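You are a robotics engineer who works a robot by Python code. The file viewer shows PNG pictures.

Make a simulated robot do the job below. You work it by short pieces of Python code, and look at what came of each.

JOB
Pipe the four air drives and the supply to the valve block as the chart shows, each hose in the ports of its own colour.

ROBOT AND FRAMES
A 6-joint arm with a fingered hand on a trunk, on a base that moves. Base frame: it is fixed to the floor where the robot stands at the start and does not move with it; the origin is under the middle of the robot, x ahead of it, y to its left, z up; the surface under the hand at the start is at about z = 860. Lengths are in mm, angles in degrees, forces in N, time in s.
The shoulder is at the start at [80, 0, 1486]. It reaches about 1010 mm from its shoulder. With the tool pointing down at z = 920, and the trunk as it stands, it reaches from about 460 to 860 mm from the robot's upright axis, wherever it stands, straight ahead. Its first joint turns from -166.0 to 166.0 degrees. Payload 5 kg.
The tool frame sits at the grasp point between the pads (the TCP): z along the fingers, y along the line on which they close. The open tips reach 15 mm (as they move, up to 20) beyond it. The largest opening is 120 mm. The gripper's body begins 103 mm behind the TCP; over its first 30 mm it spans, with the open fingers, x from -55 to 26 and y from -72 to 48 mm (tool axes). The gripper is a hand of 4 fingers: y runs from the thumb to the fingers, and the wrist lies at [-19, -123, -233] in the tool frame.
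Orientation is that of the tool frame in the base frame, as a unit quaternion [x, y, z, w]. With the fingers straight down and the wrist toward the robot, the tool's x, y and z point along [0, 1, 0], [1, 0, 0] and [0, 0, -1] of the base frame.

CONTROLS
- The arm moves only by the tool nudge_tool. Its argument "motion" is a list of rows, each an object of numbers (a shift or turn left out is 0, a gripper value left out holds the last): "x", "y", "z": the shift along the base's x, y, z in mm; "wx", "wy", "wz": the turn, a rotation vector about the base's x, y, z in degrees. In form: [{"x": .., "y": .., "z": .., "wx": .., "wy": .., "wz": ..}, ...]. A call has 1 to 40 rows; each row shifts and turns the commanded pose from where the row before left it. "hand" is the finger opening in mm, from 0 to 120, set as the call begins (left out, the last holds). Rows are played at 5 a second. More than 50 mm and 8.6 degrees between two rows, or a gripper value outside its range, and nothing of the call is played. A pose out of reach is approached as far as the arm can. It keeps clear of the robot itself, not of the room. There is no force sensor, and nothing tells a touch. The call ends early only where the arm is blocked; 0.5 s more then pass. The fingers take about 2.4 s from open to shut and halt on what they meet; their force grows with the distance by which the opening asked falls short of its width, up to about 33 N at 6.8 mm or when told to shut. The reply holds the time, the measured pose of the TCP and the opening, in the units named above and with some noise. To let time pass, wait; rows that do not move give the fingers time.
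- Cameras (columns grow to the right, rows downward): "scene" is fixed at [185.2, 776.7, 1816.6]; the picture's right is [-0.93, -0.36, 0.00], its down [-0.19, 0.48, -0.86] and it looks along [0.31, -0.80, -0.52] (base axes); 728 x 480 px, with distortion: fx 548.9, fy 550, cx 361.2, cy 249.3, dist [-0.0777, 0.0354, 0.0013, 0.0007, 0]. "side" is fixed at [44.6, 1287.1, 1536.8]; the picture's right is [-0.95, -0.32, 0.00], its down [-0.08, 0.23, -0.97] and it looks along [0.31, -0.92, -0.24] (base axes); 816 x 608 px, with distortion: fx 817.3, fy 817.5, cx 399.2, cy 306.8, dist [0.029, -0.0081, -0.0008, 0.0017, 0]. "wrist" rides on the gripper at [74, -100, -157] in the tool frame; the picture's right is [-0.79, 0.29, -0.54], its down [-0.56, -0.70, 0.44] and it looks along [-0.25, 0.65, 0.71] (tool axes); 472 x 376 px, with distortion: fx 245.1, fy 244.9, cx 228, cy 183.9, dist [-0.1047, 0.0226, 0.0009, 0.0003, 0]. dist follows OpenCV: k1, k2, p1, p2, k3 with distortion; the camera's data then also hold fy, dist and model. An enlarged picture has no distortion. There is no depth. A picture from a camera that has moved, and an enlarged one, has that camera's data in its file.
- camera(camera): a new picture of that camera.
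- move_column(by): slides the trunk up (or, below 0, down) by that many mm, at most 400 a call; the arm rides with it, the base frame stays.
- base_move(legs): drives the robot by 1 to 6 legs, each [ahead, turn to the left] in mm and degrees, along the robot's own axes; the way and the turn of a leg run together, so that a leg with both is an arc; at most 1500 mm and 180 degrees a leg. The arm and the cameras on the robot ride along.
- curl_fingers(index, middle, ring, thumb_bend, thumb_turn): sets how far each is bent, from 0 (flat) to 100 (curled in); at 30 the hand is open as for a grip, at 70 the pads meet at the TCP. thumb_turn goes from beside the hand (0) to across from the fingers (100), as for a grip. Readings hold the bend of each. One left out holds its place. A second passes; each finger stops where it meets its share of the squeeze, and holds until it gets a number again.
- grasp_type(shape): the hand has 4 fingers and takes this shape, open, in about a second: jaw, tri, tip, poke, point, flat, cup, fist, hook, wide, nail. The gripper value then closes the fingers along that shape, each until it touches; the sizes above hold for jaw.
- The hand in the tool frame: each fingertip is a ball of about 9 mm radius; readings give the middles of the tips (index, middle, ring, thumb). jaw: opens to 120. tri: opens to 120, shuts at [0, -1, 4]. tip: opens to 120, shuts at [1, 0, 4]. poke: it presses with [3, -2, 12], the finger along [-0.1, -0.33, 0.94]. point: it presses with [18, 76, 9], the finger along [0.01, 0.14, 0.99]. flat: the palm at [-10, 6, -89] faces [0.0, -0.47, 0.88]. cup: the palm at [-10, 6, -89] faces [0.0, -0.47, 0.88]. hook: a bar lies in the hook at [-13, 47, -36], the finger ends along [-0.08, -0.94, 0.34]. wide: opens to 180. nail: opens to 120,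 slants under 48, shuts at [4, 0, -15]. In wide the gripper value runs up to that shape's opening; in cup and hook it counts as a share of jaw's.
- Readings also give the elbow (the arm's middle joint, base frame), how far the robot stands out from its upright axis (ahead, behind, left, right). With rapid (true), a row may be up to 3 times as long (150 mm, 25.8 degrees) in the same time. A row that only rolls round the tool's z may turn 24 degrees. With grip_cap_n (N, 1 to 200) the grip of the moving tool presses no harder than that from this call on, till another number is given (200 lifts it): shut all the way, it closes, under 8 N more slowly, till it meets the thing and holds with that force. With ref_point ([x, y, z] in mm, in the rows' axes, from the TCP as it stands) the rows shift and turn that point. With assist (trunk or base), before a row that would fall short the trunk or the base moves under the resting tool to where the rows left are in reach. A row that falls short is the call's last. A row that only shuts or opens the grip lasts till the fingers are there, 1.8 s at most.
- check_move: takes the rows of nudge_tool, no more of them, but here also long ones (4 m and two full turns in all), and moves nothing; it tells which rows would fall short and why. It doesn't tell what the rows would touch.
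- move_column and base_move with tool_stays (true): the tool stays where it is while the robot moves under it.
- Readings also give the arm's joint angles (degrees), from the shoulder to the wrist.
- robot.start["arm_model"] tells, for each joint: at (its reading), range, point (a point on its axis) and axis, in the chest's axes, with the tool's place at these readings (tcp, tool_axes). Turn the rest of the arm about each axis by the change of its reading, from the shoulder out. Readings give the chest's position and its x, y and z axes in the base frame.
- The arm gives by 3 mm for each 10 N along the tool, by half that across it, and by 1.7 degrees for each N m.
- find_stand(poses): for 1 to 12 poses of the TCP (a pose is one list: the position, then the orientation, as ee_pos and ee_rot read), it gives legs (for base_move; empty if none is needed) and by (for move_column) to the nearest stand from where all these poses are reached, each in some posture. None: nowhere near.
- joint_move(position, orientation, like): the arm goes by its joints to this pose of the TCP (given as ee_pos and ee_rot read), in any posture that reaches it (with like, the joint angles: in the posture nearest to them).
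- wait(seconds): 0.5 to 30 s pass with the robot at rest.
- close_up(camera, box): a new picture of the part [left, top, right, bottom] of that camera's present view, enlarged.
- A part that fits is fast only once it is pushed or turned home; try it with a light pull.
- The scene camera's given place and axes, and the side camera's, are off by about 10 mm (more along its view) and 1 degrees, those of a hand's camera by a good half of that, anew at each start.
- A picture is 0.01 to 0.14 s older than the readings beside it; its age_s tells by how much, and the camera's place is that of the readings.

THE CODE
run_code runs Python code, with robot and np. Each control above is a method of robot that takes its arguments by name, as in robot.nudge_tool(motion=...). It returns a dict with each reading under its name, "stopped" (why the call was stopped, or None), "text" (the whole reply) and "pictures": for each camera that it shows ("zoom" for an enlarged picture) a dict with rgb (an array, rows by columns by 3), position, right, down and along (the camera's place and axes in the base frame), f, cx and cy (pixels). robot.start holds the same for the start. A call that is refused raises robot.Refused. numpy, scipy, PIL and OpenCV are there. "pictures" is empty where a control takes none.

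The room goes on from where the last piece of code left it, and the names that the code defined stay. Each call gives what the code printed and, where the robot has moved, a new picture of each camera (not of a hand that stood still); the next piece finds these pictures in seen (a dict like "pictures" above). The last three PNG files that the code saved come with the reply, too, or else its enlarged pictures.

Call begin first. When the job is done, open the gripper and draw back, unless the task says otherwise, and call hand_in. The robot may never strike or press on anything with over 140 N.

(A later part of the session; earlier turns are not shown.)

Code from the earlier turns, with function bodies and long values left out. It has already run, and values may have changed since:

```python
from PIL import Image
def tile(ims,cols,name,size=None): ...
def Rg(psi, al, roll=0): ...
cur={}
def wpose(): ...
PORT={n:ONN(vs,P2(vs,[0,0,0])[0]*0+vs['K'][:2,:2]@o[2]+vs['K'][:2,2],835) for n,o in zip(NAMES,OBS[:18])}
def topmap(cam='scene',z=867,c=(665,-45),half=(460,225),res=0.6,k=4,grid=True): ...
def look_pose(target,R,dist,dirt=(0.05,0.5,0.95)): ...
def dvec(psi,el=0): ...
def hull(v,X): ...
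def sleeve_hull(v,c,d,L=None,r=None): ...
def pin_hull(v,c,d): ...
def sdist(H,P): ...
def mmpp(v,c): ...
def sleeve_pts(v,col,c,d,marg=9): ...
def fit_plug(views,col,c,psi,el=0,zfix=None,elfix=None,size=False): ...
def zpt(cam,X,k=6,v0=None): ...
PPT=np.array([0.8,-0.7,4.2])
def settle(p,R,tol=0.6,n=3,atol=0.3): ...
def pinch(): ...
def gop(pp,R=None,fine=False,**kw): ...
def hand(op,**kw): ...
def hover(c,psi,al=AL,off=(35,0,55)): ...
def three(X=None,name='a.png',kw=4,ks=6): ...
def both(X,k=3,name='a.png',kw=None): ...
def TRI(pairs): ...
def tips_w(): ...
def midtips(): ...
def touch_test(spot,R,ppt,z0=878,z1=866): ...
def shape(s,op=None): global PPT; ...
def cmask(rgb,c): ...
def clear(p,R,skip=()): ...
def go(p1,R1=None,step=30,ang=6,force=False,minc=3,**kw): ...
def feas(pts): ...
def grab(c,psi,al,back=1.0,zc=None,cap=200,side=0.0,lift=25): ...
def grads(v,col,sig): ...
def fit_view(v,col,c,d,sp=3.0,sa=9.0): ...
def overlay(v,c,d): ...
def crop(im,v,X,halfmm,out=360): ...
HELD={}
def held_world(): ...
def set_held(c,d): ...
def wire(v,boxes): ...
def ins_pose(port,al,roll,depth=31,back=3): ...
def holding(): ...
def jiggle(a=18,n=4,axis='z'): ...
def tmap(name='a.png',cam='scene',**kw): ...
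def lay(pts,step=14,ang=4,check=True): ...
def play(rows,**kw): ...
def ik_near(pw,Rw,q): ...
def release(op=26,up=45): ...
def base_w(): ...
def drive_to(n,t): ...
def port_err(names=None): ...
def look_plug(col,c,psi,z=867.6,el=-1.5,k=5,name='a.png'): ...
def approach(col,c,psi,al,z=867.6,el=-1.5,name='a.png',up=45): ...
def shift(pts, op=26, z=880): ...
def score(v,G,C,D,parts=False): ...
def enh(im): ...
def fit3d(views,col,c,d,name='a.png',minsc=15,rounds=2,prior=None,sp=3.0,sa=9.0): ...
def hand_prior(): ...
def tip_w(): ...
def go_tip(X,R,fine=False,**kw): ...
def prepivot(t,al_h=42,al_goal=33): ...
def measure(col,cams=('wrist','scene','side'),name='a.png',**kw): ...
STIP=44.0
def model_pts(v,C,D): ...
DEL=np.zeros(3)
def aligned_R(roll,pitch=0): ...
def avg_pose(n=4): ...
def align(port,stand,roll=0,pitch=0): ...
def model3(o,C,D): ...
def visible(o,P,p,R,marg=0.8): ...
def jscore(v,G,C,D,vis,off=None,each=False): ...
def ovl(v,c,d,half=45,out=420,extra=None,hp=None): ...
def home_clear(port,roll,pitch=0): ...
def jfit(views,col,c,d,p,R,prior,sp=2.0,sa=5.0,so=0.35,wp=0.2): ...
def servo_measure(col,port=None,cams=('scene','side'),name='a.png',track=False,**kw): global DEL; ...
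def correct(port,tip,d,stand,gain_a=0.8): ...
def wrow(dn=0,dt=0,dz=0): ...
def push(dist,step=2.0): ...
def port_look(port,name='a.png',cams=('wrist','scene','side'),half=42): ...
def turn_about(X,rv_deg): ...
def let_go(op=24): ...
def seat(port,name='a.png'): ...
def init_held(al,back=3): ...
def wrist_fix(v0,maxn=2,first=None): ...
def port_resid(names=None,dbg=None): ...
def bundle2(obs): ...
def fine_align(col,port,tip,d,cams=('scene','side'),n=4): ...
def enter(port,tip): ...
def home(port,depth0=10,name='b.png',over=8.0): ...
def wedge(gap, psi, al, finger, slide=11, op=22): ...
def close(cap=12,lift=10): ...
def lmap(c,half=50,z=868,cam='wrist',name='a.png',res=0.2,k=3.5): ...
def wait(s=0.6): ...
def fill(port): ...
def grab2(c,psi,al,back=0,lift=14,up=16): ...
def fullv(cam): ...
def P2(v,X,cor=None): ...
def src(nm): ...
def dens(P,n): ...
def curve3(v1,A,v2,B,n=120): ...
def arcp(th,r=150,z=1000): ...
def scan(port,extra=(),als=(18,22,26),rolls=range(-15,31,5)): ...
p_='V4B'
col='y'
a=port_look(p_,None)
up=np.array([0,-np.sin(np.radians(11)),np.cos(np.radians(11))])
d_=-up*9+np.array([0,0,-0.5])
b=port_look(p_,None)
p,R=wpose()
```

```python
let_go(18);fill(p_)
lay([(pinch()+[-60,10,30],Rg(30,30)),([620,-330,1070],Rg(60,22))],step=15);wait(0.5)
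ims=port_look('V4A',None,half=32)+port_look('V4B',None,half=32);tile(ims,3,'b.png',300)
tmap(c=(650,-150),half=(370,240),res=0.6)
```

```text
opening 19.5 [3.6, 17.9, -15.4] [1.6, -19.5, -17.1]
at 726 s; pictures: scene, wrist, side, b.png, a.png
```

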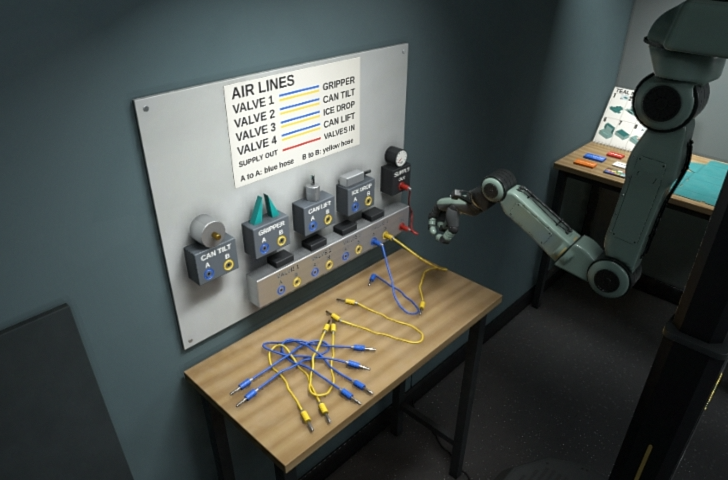

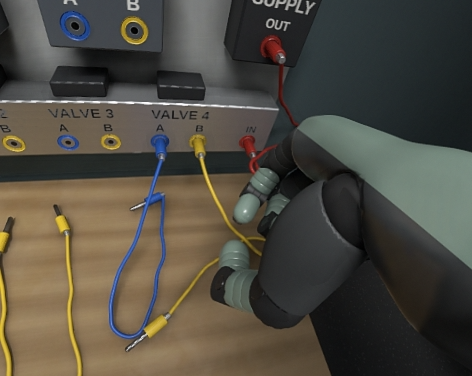

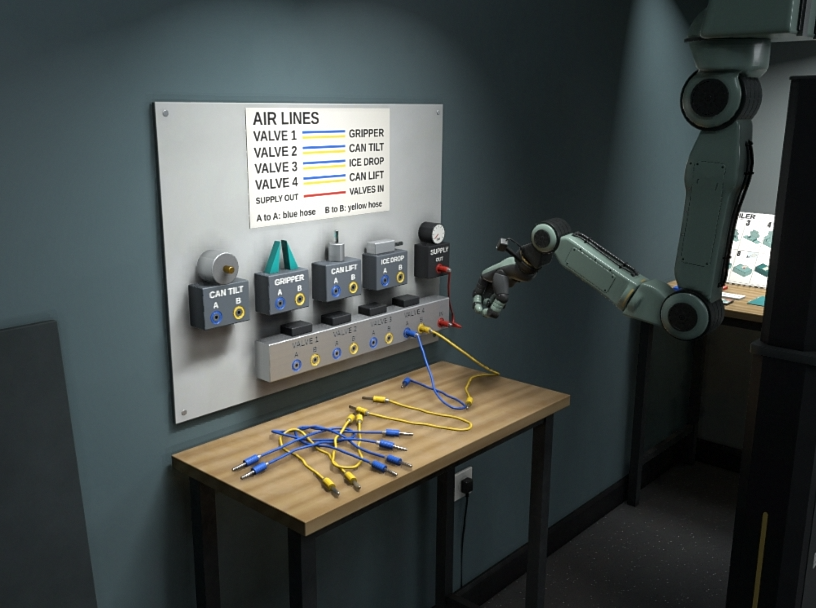

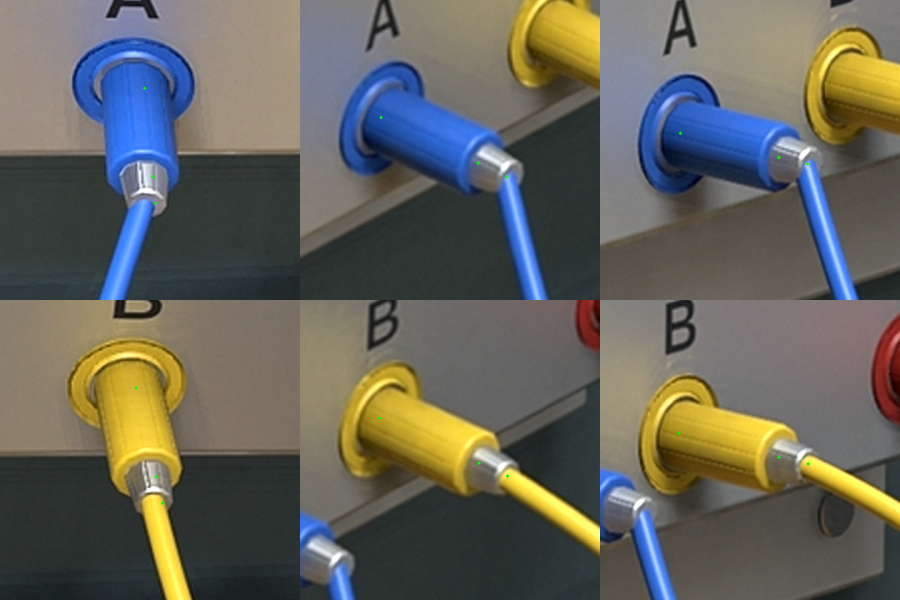

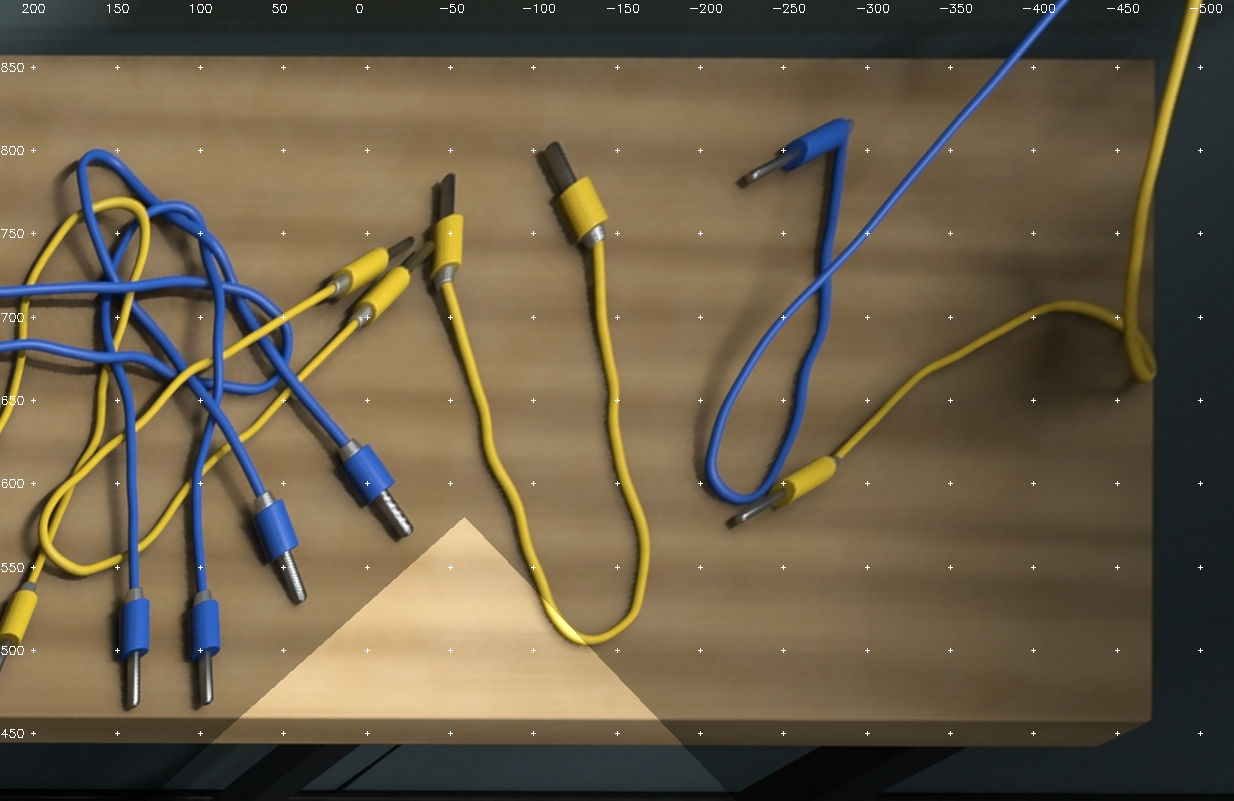

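```python
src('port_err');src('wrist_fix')
lay([([590,-340,1100],Rg(60,22))],step=15)
drive_to(45,-170)
print(pinch())
scan('V3B',als=(16,20),rolls=range(4,18,2));scan('V3A',['V3B'],als=(16,20),rolls=range(-30,-14,2))
print(port_err())
```

```text
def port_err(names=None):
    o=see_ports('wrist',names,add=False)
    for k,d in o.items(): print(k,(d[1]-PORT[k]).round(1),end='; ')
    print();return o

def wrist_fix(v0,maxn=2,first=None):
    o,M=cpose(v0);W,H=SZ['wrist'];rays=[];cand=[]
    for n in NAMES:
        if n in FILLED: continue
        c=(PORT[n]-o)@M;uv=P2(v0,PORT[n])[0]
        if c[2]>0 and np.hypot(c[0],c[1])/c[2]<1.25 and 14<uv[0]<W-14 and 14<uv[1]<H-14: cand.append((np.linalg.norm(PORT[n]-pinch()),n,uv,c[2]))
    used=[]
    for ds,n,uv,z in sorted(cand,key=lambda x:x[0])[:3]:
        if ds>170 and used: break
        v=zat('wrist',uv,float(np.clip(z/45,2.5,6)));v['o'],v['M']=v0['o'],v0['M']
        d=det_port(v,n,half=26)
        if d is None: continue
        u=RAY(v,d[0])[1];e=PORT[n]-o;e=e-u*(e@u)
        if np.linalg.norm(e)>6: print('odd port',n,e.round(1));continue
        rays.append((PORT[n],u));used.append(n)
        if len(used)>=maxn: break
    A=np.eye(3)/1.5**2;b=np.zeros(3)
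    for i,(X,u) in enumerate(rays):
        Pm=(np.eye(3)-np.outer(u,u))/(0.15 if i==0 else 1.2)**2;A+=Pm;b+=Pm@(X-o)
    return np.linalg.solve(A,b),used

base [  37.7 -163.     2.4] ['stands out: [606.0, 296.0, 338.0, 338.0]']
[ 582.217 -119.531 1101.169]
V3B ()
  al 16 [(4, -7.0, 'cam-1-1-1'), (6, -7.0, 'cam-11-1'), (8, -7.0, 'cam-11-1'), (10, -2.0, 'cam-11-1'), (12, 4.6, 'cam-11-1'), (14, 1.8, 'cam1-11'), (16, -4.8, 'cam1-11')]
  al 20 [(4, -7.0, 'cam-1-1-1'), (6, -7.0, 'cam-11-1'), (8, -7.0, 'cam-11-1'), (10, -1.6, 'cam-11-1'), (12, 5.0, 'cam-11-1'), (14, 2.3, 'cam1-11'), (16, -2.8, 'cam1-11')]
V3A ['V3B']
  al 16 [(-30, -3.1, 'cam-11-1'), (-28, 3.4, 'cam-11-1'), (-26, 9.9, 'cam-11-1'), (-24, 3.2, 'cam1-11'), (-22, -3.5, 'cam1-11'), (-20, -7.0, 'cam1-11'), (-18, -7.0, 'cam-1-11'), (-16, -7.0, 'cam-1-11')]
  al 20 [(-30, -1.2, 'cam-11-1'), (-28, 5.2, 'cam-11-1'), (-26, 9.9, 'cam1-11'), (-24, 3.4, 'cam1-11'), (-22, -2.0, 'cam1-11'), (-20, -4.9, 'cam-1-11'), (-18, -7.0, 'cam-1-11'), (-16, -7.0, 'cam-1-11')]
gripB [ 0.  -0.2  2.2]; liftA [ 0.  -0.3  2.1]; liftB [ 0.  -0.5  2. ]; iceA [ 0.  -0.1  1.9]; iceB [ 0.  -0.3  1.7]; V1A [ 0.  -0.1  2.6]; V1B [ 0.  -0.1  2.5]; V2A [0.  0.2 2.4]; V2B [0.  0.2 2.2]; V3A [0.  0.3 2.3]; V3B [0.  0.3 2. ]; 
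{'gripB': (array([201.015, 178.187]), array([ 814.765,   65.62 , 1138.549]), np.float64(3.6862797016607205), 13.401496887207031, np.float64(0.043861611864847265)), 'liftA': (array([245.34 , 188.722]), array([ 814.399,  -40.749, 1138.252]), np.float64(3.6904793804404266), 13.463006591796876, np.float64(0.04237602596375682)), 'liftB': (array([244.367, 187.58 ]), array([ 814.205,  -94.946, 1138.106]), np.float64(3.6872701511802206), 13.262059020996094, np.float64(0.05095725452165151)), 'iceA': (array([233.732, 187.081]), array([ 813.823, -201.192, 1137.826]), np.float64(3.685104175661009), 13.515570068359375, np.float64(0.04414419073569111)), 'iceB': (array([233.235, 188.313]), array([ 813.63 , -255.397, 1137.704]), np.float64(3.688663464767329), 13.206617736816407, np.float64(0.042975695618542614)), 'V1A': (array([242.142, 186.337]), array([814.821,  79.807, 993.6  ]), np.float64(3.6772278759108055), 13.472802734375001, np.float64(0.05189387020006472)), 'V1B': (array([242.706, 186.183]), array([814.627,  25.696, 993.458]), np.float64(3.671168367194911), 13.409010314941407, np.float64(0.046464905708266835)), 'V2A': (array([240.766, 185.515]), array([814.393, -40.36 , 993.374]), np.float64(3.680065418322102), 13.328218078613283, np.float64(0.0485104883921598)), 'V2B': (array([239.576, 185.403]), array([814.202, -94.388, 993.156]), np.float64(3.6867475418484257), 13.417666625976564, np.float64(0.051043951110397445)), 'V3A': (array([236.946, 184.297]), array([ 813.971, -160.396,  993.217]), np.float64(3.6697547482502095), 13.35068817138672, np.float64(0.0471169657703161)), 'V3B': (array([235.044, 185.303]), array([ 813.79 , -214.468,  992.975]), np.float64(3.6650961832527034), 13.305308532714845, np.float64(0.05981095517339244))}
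at 739 s; pictures: scene, wrist, side, 1750_zoom.png, 1751_zoom.png, 1752_zoom.png
```

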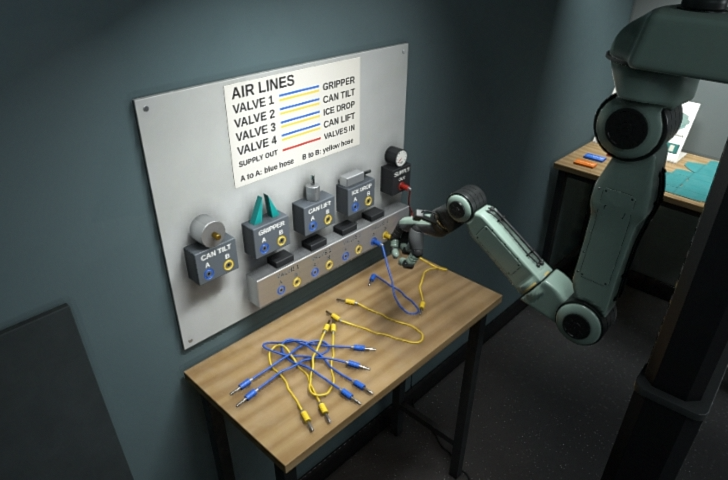

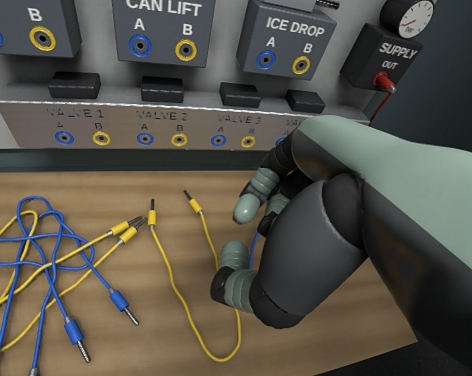

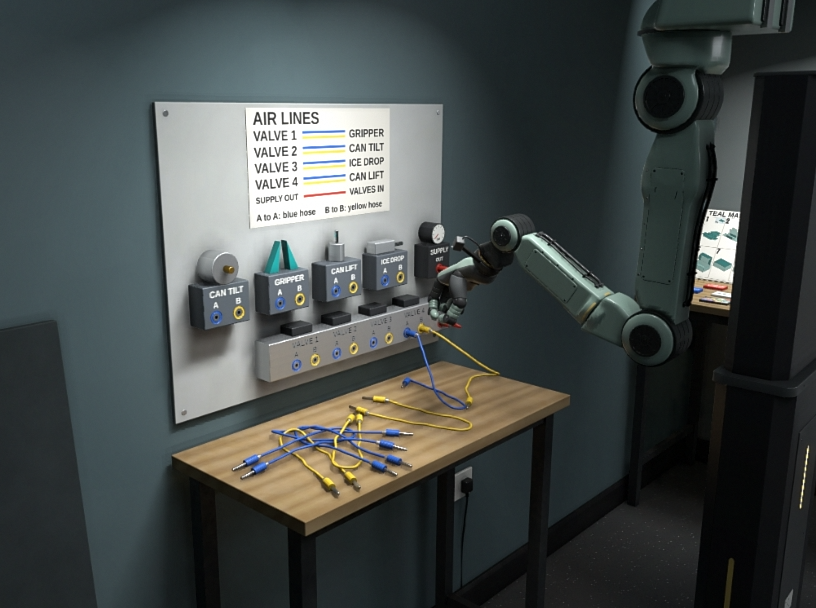

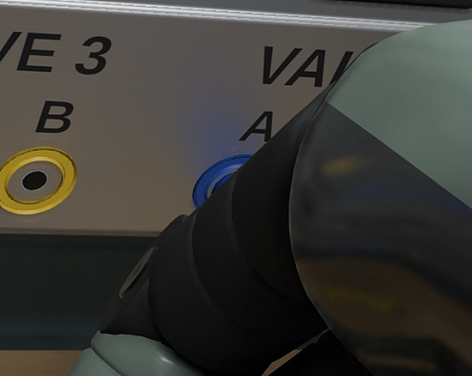

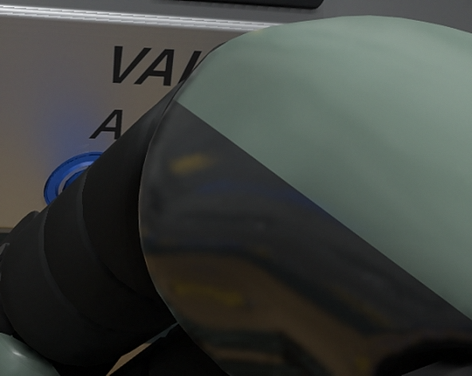

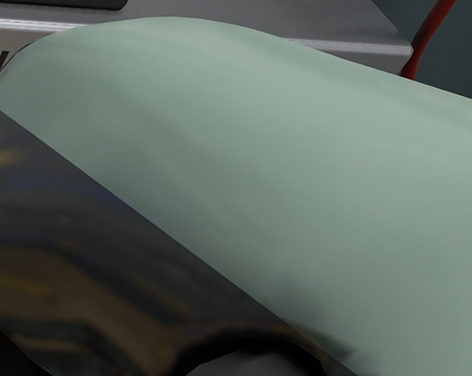

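```python
lay([([700,-140,970],Rg(30,22))],step=25,ang=6)
c,psi=approach('y',[764,-128],25,22)
R=Rg(psi,22);g=c-3*dvec(psi);g[2]=870;print(clear(g-R@PPT,R),clear(g+[0,0,24]-R@PPT,R,skip=('table',)))
```

```text
plug [ 763.6 -130.   867.6   24.8   -1.5] err 0.24
(11.2, 'rPIP', 'table') (42.1, 'iMCP', 'valve')
at 743 s; pictures: scene, wrist, side, a.png
```

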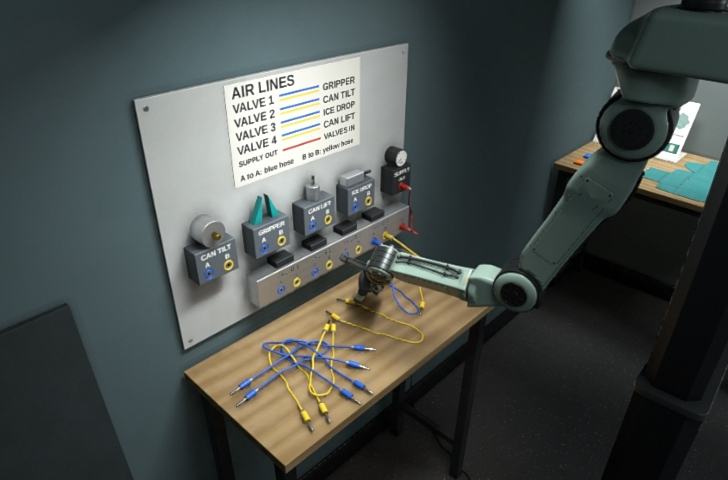

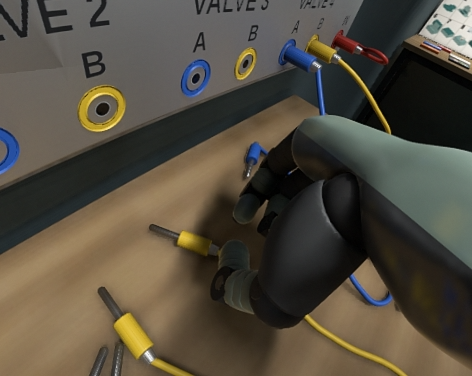

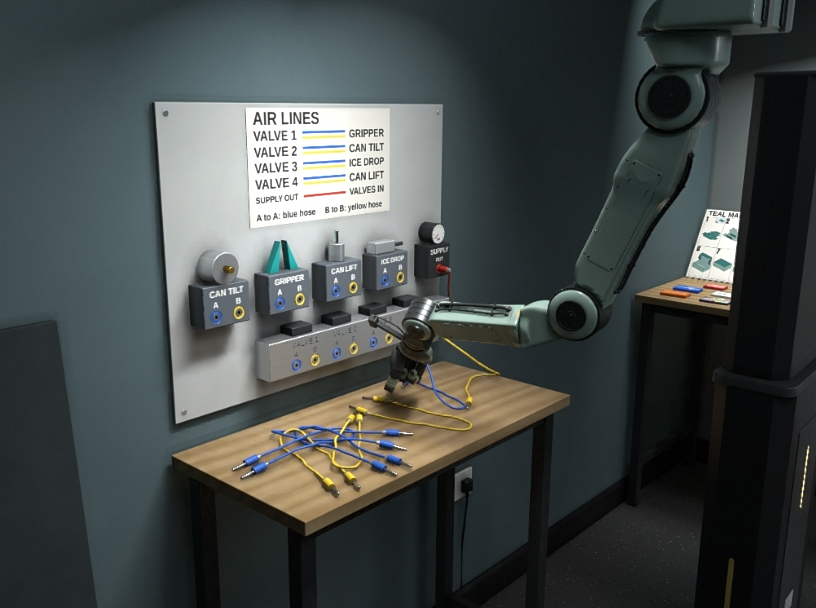

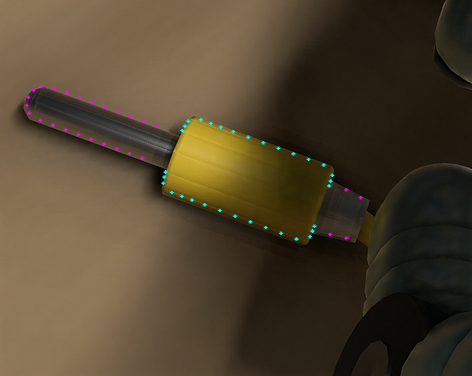

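```python
hand(26,grip_cap_n=200)
grab(c,psi,22,back=3,lift=24);init_held(20)
assert holding()
lay([([738,-170,935],Rg(18,22)),([722,-215,985],Rg(10,22,8))],step=10)
p_='V3B';col='y'
go_tip(PORT[p_]+[-32,0,0],Rg(8,21,10),step=12,ang=4);wait(0.8)
tip,d,vv=servo_measure(col,p_,sp=2.5,sa=6)
print([(r,home_clear(p_,r)[:2]) for r in (8,10,11,12,13,14)])
```

```text
opening 26.5 [4.2, 21.3, -14.7] [3.3, -23.2, -16.7]
down [ 0.4  0.8 -0.6]
closed 7.0 [5.4, 9.9, -14.7] [2.8, -16.4, -16.8]
lifted 7.3 [5.2, 10.4, -15.3] [4.2, -16.1, -16.9]
del [ 0.4  0.2 -0.1] ['V3B', 'V3A'] [('wr', 56, 0.6), ('sc', 36, 0.61), ('si', 36, 0.56)] off [ 3.  -2.3  4.6] al 20.9 yaw -2.9
  tip-port [-31.1   2.4   2. ] dir t 10.6 z 0.6
[(8, (-6.6, 'cam-11-1')), (10, (-0.2, 'cam-11-1')), (11, (3.1, 'cam-11-1')), (12, (6.1, 'iPIP')), (13, (4.3, 'cam1-11')), (14, (1.2, 'cam1-11'))]
at 759 s; pictures: scene, wrist, side, a.png
```

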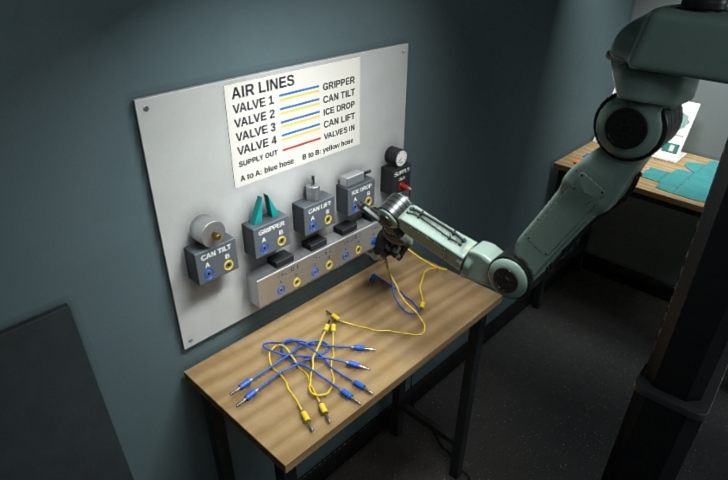

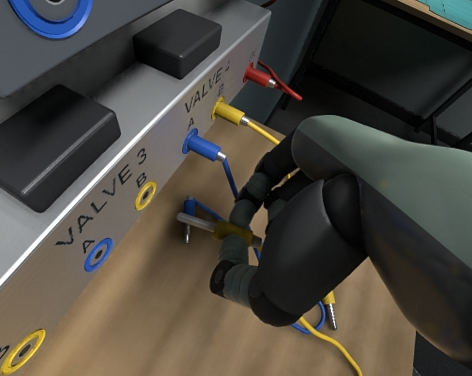

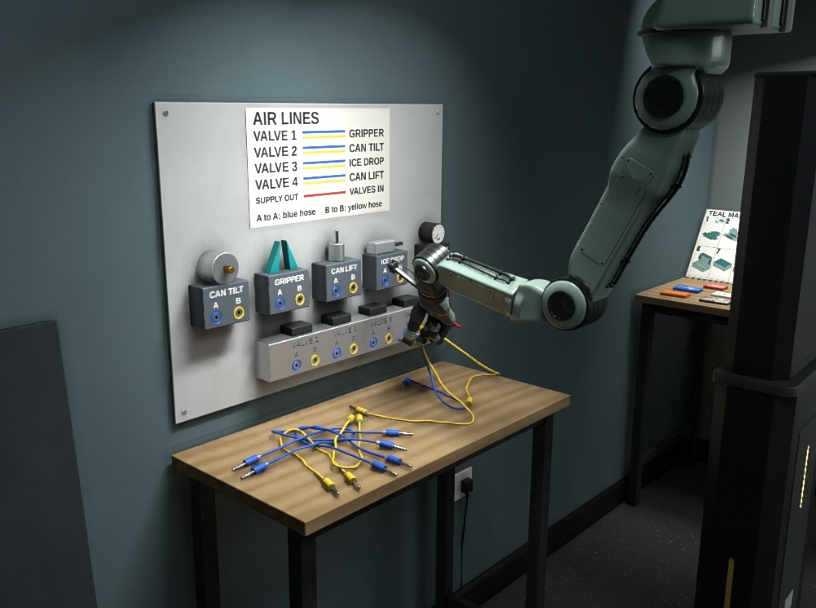

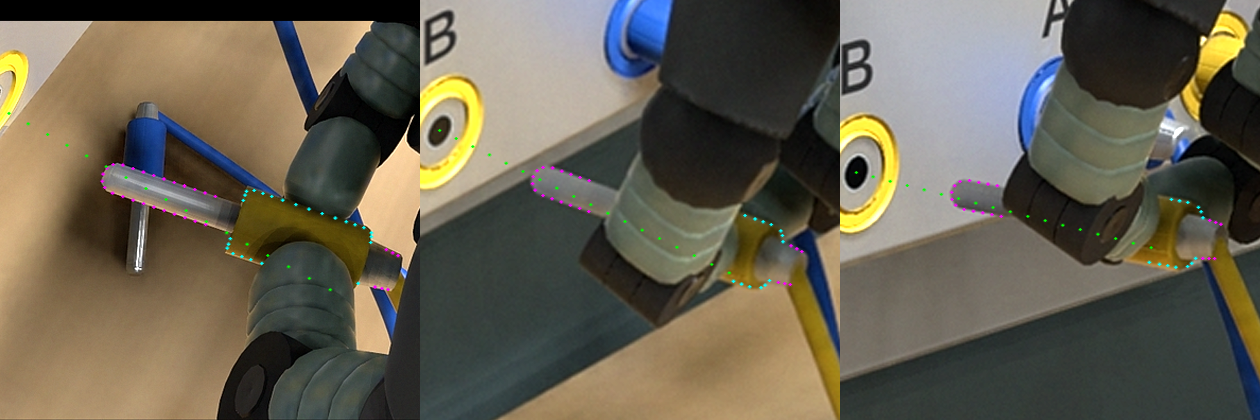

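```python
def cl_path(port,depth_now):
    p,R=wpose();return [(dep,clear(p+DEL+[dep-depth_now,0,0],R)) for dep in (10,20,30,33)]
def insert1(col,port,roll):
    align(port,14,roll)
    tip,d,vv=servo_measure(col,port,track=True,sa=2,sp=1.5)
    tip,d,ok=fine_align(col,port,tip,d);print(ok,cur['opening'])
    cl=cl_path(port,-(PORT[port]-tip)[0]);print(cl)
    if ok and cl[0][1][0]>1.5:
        ok=enter(port,tip);print('entered',ok);port_look(port,'b.png');return ok
    return False
ok=insert1(col,p_,12)
```

```text
del [-0.6  0.7 -0.3] ['V3B', 'V3A'] [('wr', 58, 0.55), ('sc', 24, 0.33), ('si', 24, 0.32)] off [ 4.6 -1.   3.6] al 20.6 yaw -2.9
  tip-port [-14.5  -0.2   0.9] dir t 0.0 z 0.3
del [ 0.   0.3 -0.1] ['V3B', 'V3A'] [('wr', 59, 0.53), ('sc', 26, 0.29), ('si', 23, 0.22)] off [ 2.7 -1.4  3.4] al 20.9 yaw -2.2
  tip-port [-6.7 -1.4 -0.3] dir t -1.0 z -0.1
del [-0.2  0.  -0. ] ['V3B', 'V3A'] [('wr', 57, 0.55), ('sc', 26, 0.31), ('si', 24, 0.28)] off [ 3.6 -2.1  3.8] al 20.8 yaw -2.1
  tip-port [-5.5  0.7 -0.1] dir t -0.3 z -0.2
True 7.1
[(10, (10.5, 'iPIP', 'plugV4A')), (20, (5.6, 'iPIP', 'plugV4A')), (30, (5.1, 'iPIP', 'plugV4A')), (33, (5.1, 'iPIP', 'plugV4A'))]
home clearance (5.1, 'iPIP', 'plugV4A')
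push 15.515117143416091 moved [15.5 -0.   0.3] rot [ 0.   0.  -0.1] 7.2 [6.1, 10.7, -15.0] [4.2, -16.1, -16.9]
entered True
at 768 s; pictures: scene, wrist, side, a.png, b.png
```

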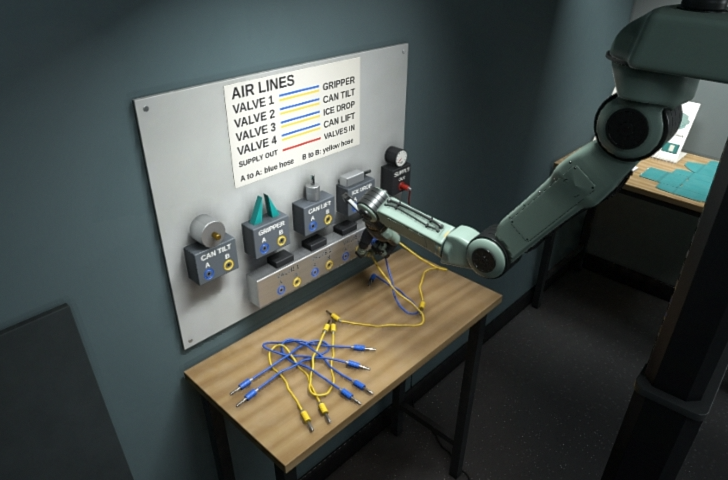

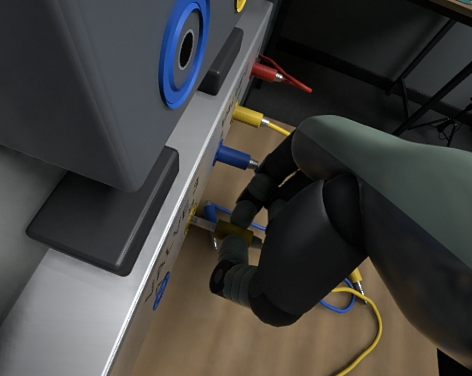

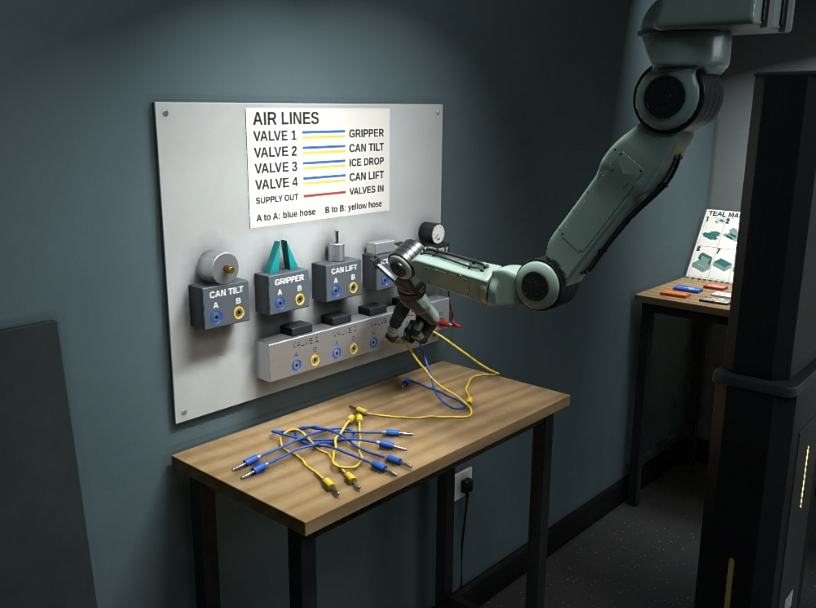

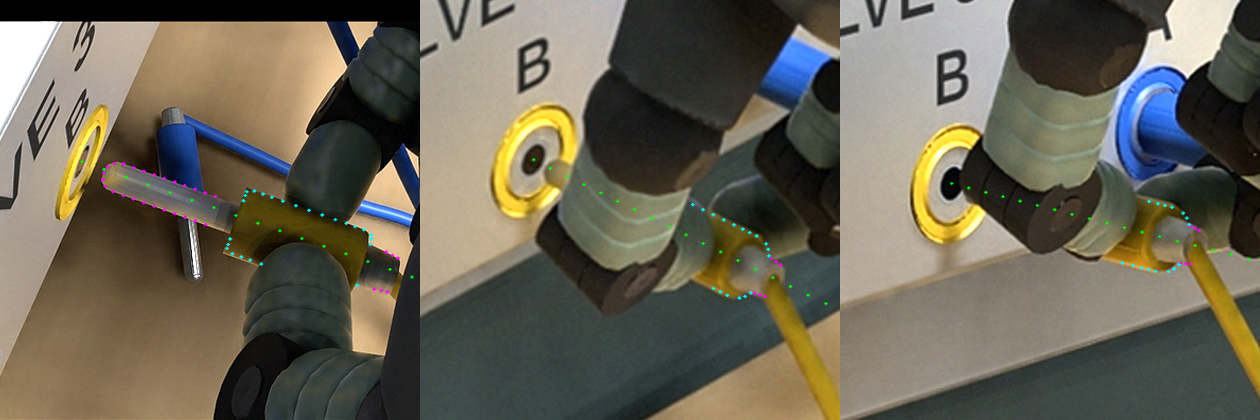

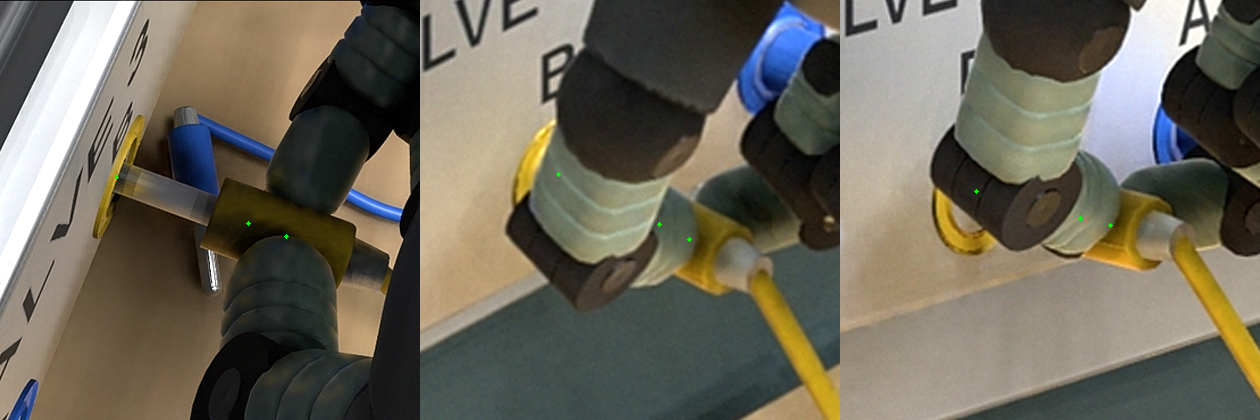

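```python
tot=home(p_)
ims=port_look(p_)
```

```text
push 12 moved [ 8.7 -0.3  1.5] rot [-0.  -0.   0.1] 7.1 [6.1, 10.7, -15.0] [3.3, -14.7, -16.7]
push 8 moved [ 8.5  0.3 -1.5] rot [ 0.   0.  -0.1] 6.7 [6.1, 10.7, -15.0] [3.3, -14.7, -16.7]
push 4.0 moved [ 3.6  0.4 -0.2] rot [0. 0. 0.] 7.0 [6.1, 10.7, -15.0] [3.3, -14.7, -16.7]
push 4.0 moved [ 0.3 -0.4  1.9] rot [0. 0. 0.] 6.9 [6.1, 10.7, -15.0] [3.3, -14.7, -16.7]
travel 21.0 lag 7.0
push -10.502665512465342 moved [-0.1 -0.4 -2. ] rot [-0.1 -0.   0.2] 5.8 [6.1, 10.7, -15.0] [4.7, -15.5, -16.8]
push 2.0 moved [0. 0. 0.] rot [-0.   0.1  0. ] 5.8 [6.1, 10.7, -15.0] [4.7, -15.5, -16.8]
at 777 s; pictures: scene, wrist, side, b.png, a.png
```

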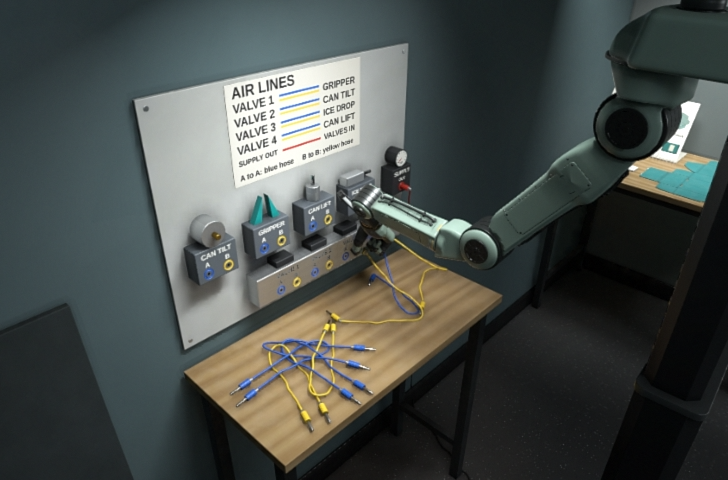

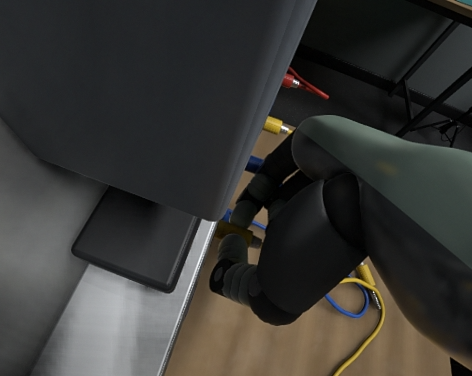

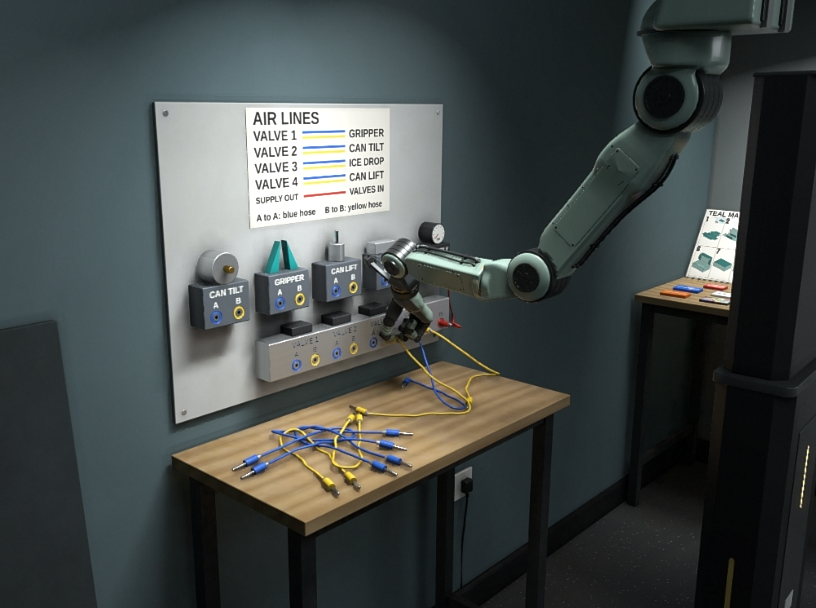

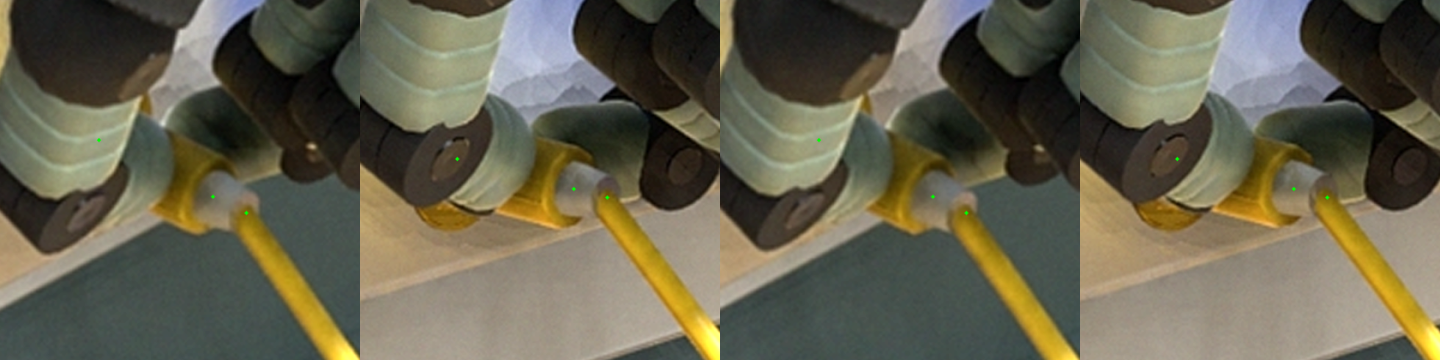

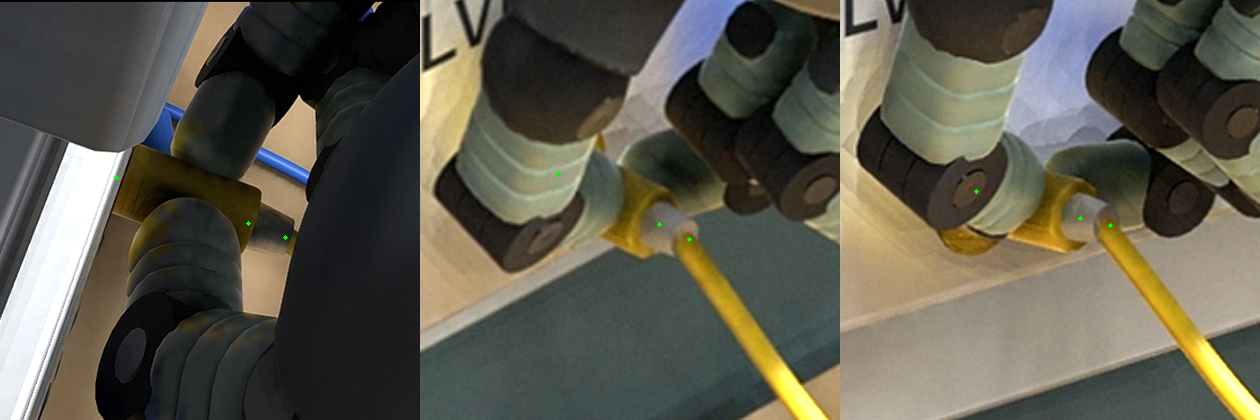

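```python
def let_go(op=19):
    hand(op,grip_cap_n=200)
    p,R=wpose();up=np.cross([1.,0,0],-R[:,1]);up/=np.linalg.norm(up)
    d=up*8+np.array([-16,0,0]);d2=up*14+np.array([-14,0,0])
    play([wrow(*(d/4))]*4+[wrow(*(d2/3))]*3+[wrow(-14,0,5)]*3+[{}])
let_go();fill(p_)
lay([(pinch()+[-50,0,30],Rg(25,24)),([620,-230,1080],Rg(55,22))],step=15);wait(0.5)
ims=port_look('V3B',None,half=32)+port_look('V4A',None,half=32);tile(ims,3,'b.png',300)
tmap(c=(650,20),half=(350,230),res=0.55)
```

```text
opening 20.6 [3.6, 19.0, -14.9] [3.3, -19.6, -17.3]
at 786 s; pictures: scene, wrist, side, b.png, a.png
```

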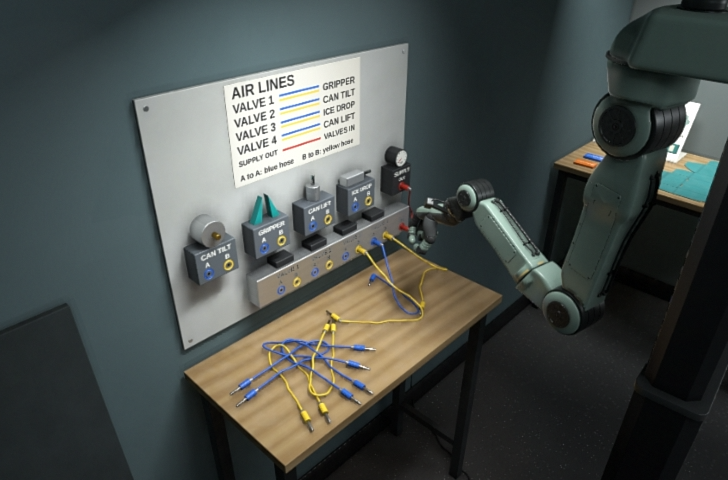

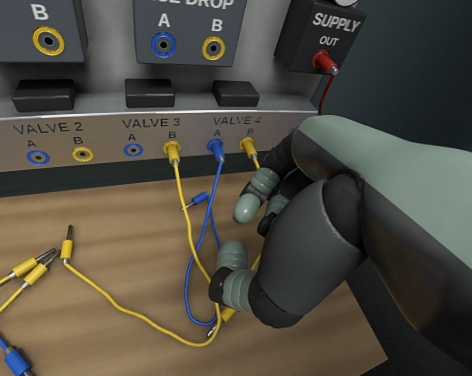

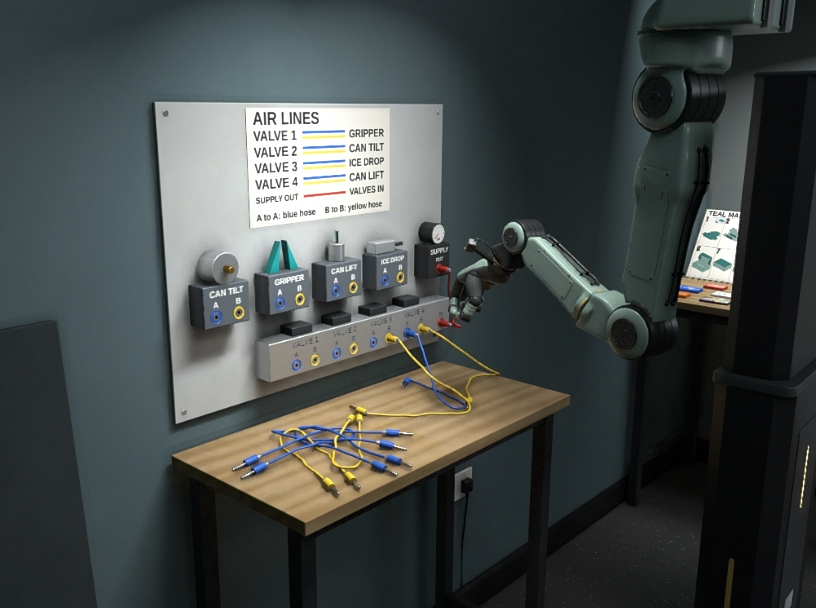

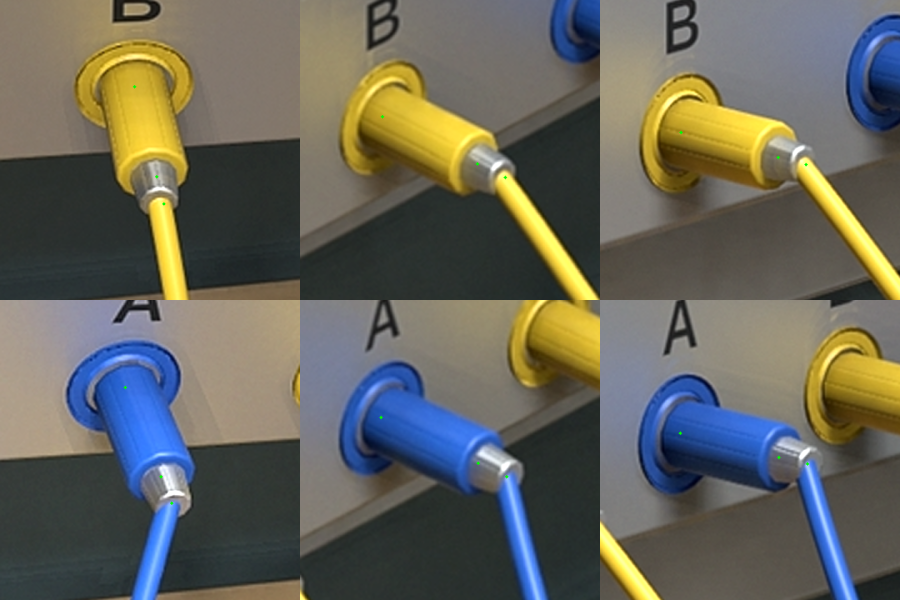

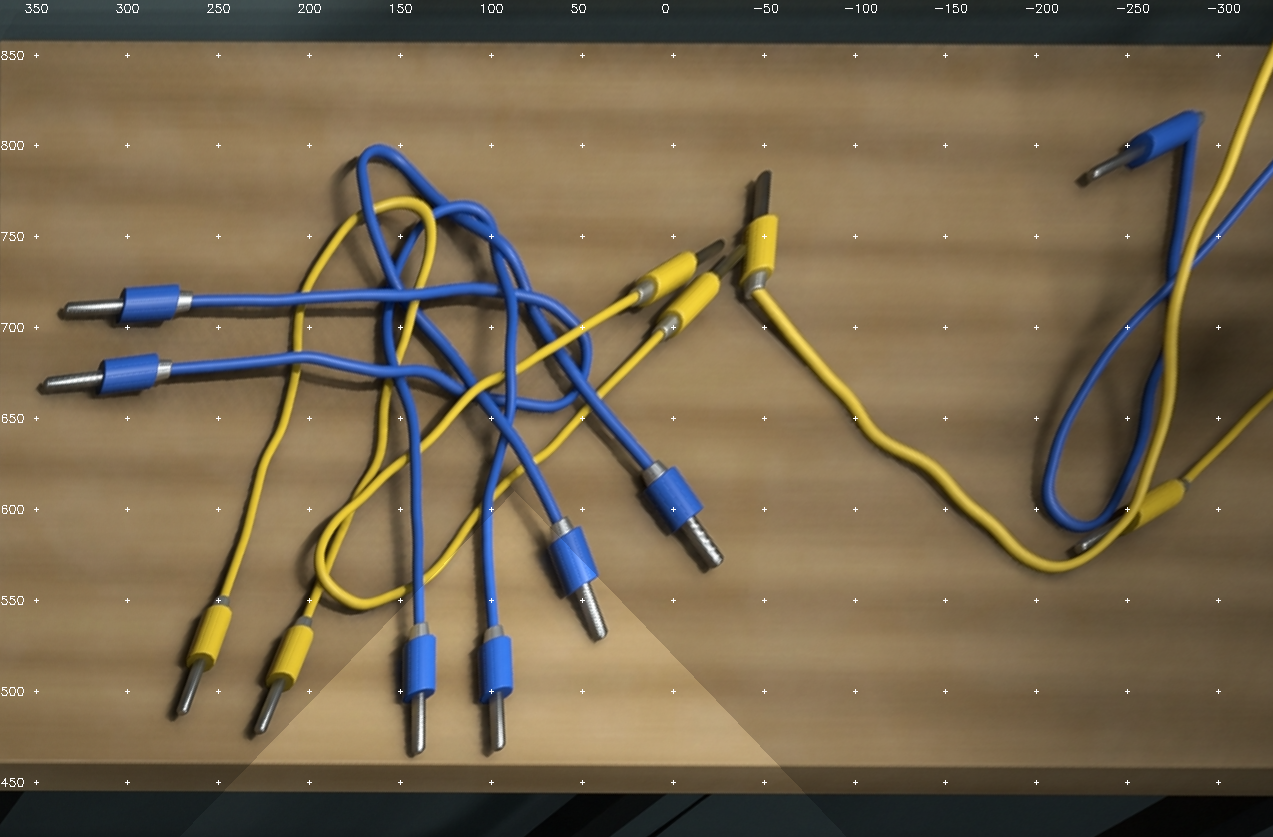

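```python
R=Rg(75,5)
p=look_pose([690,120,865],R,330,dirt=(-0.1,0.45,0.9))
print(p+R@PPT);feas([([600,-100,1080],Rg(70,15)),(p+R@PPT,R)])
lay([([600,-100,1080],Rg(70,15)),(p+R@PPT,R)],step=25,ang=6);wait(0.6)
Image.fromarray(topmap('wrist',z=866,c=(680,120),half=(130,140),res=0.24,k=4,grid=True)).save('a.png')
Image.fromarray(topmap('scene',z=866,c=(680,120),half=(130,140),res=0.26,k=6,grid=True)).save('b.png')
```

```text
[ 631.324   83.219 1013.66 ]
[ 600 -100 1080] margin 16 jump 4 [ -3.  -1.   0. 122.  -4. -82.  29.] (146.4, 'iPIP', 'ice')
[ 631.   83. 1014.] margin 18 jump 5 [-29.  11.   0.  97. -23. -79.  47.] (117.8, 'iPIP', 'valve')
at 790 s; pictures: scene, wrist, side, a.png, b.png
```

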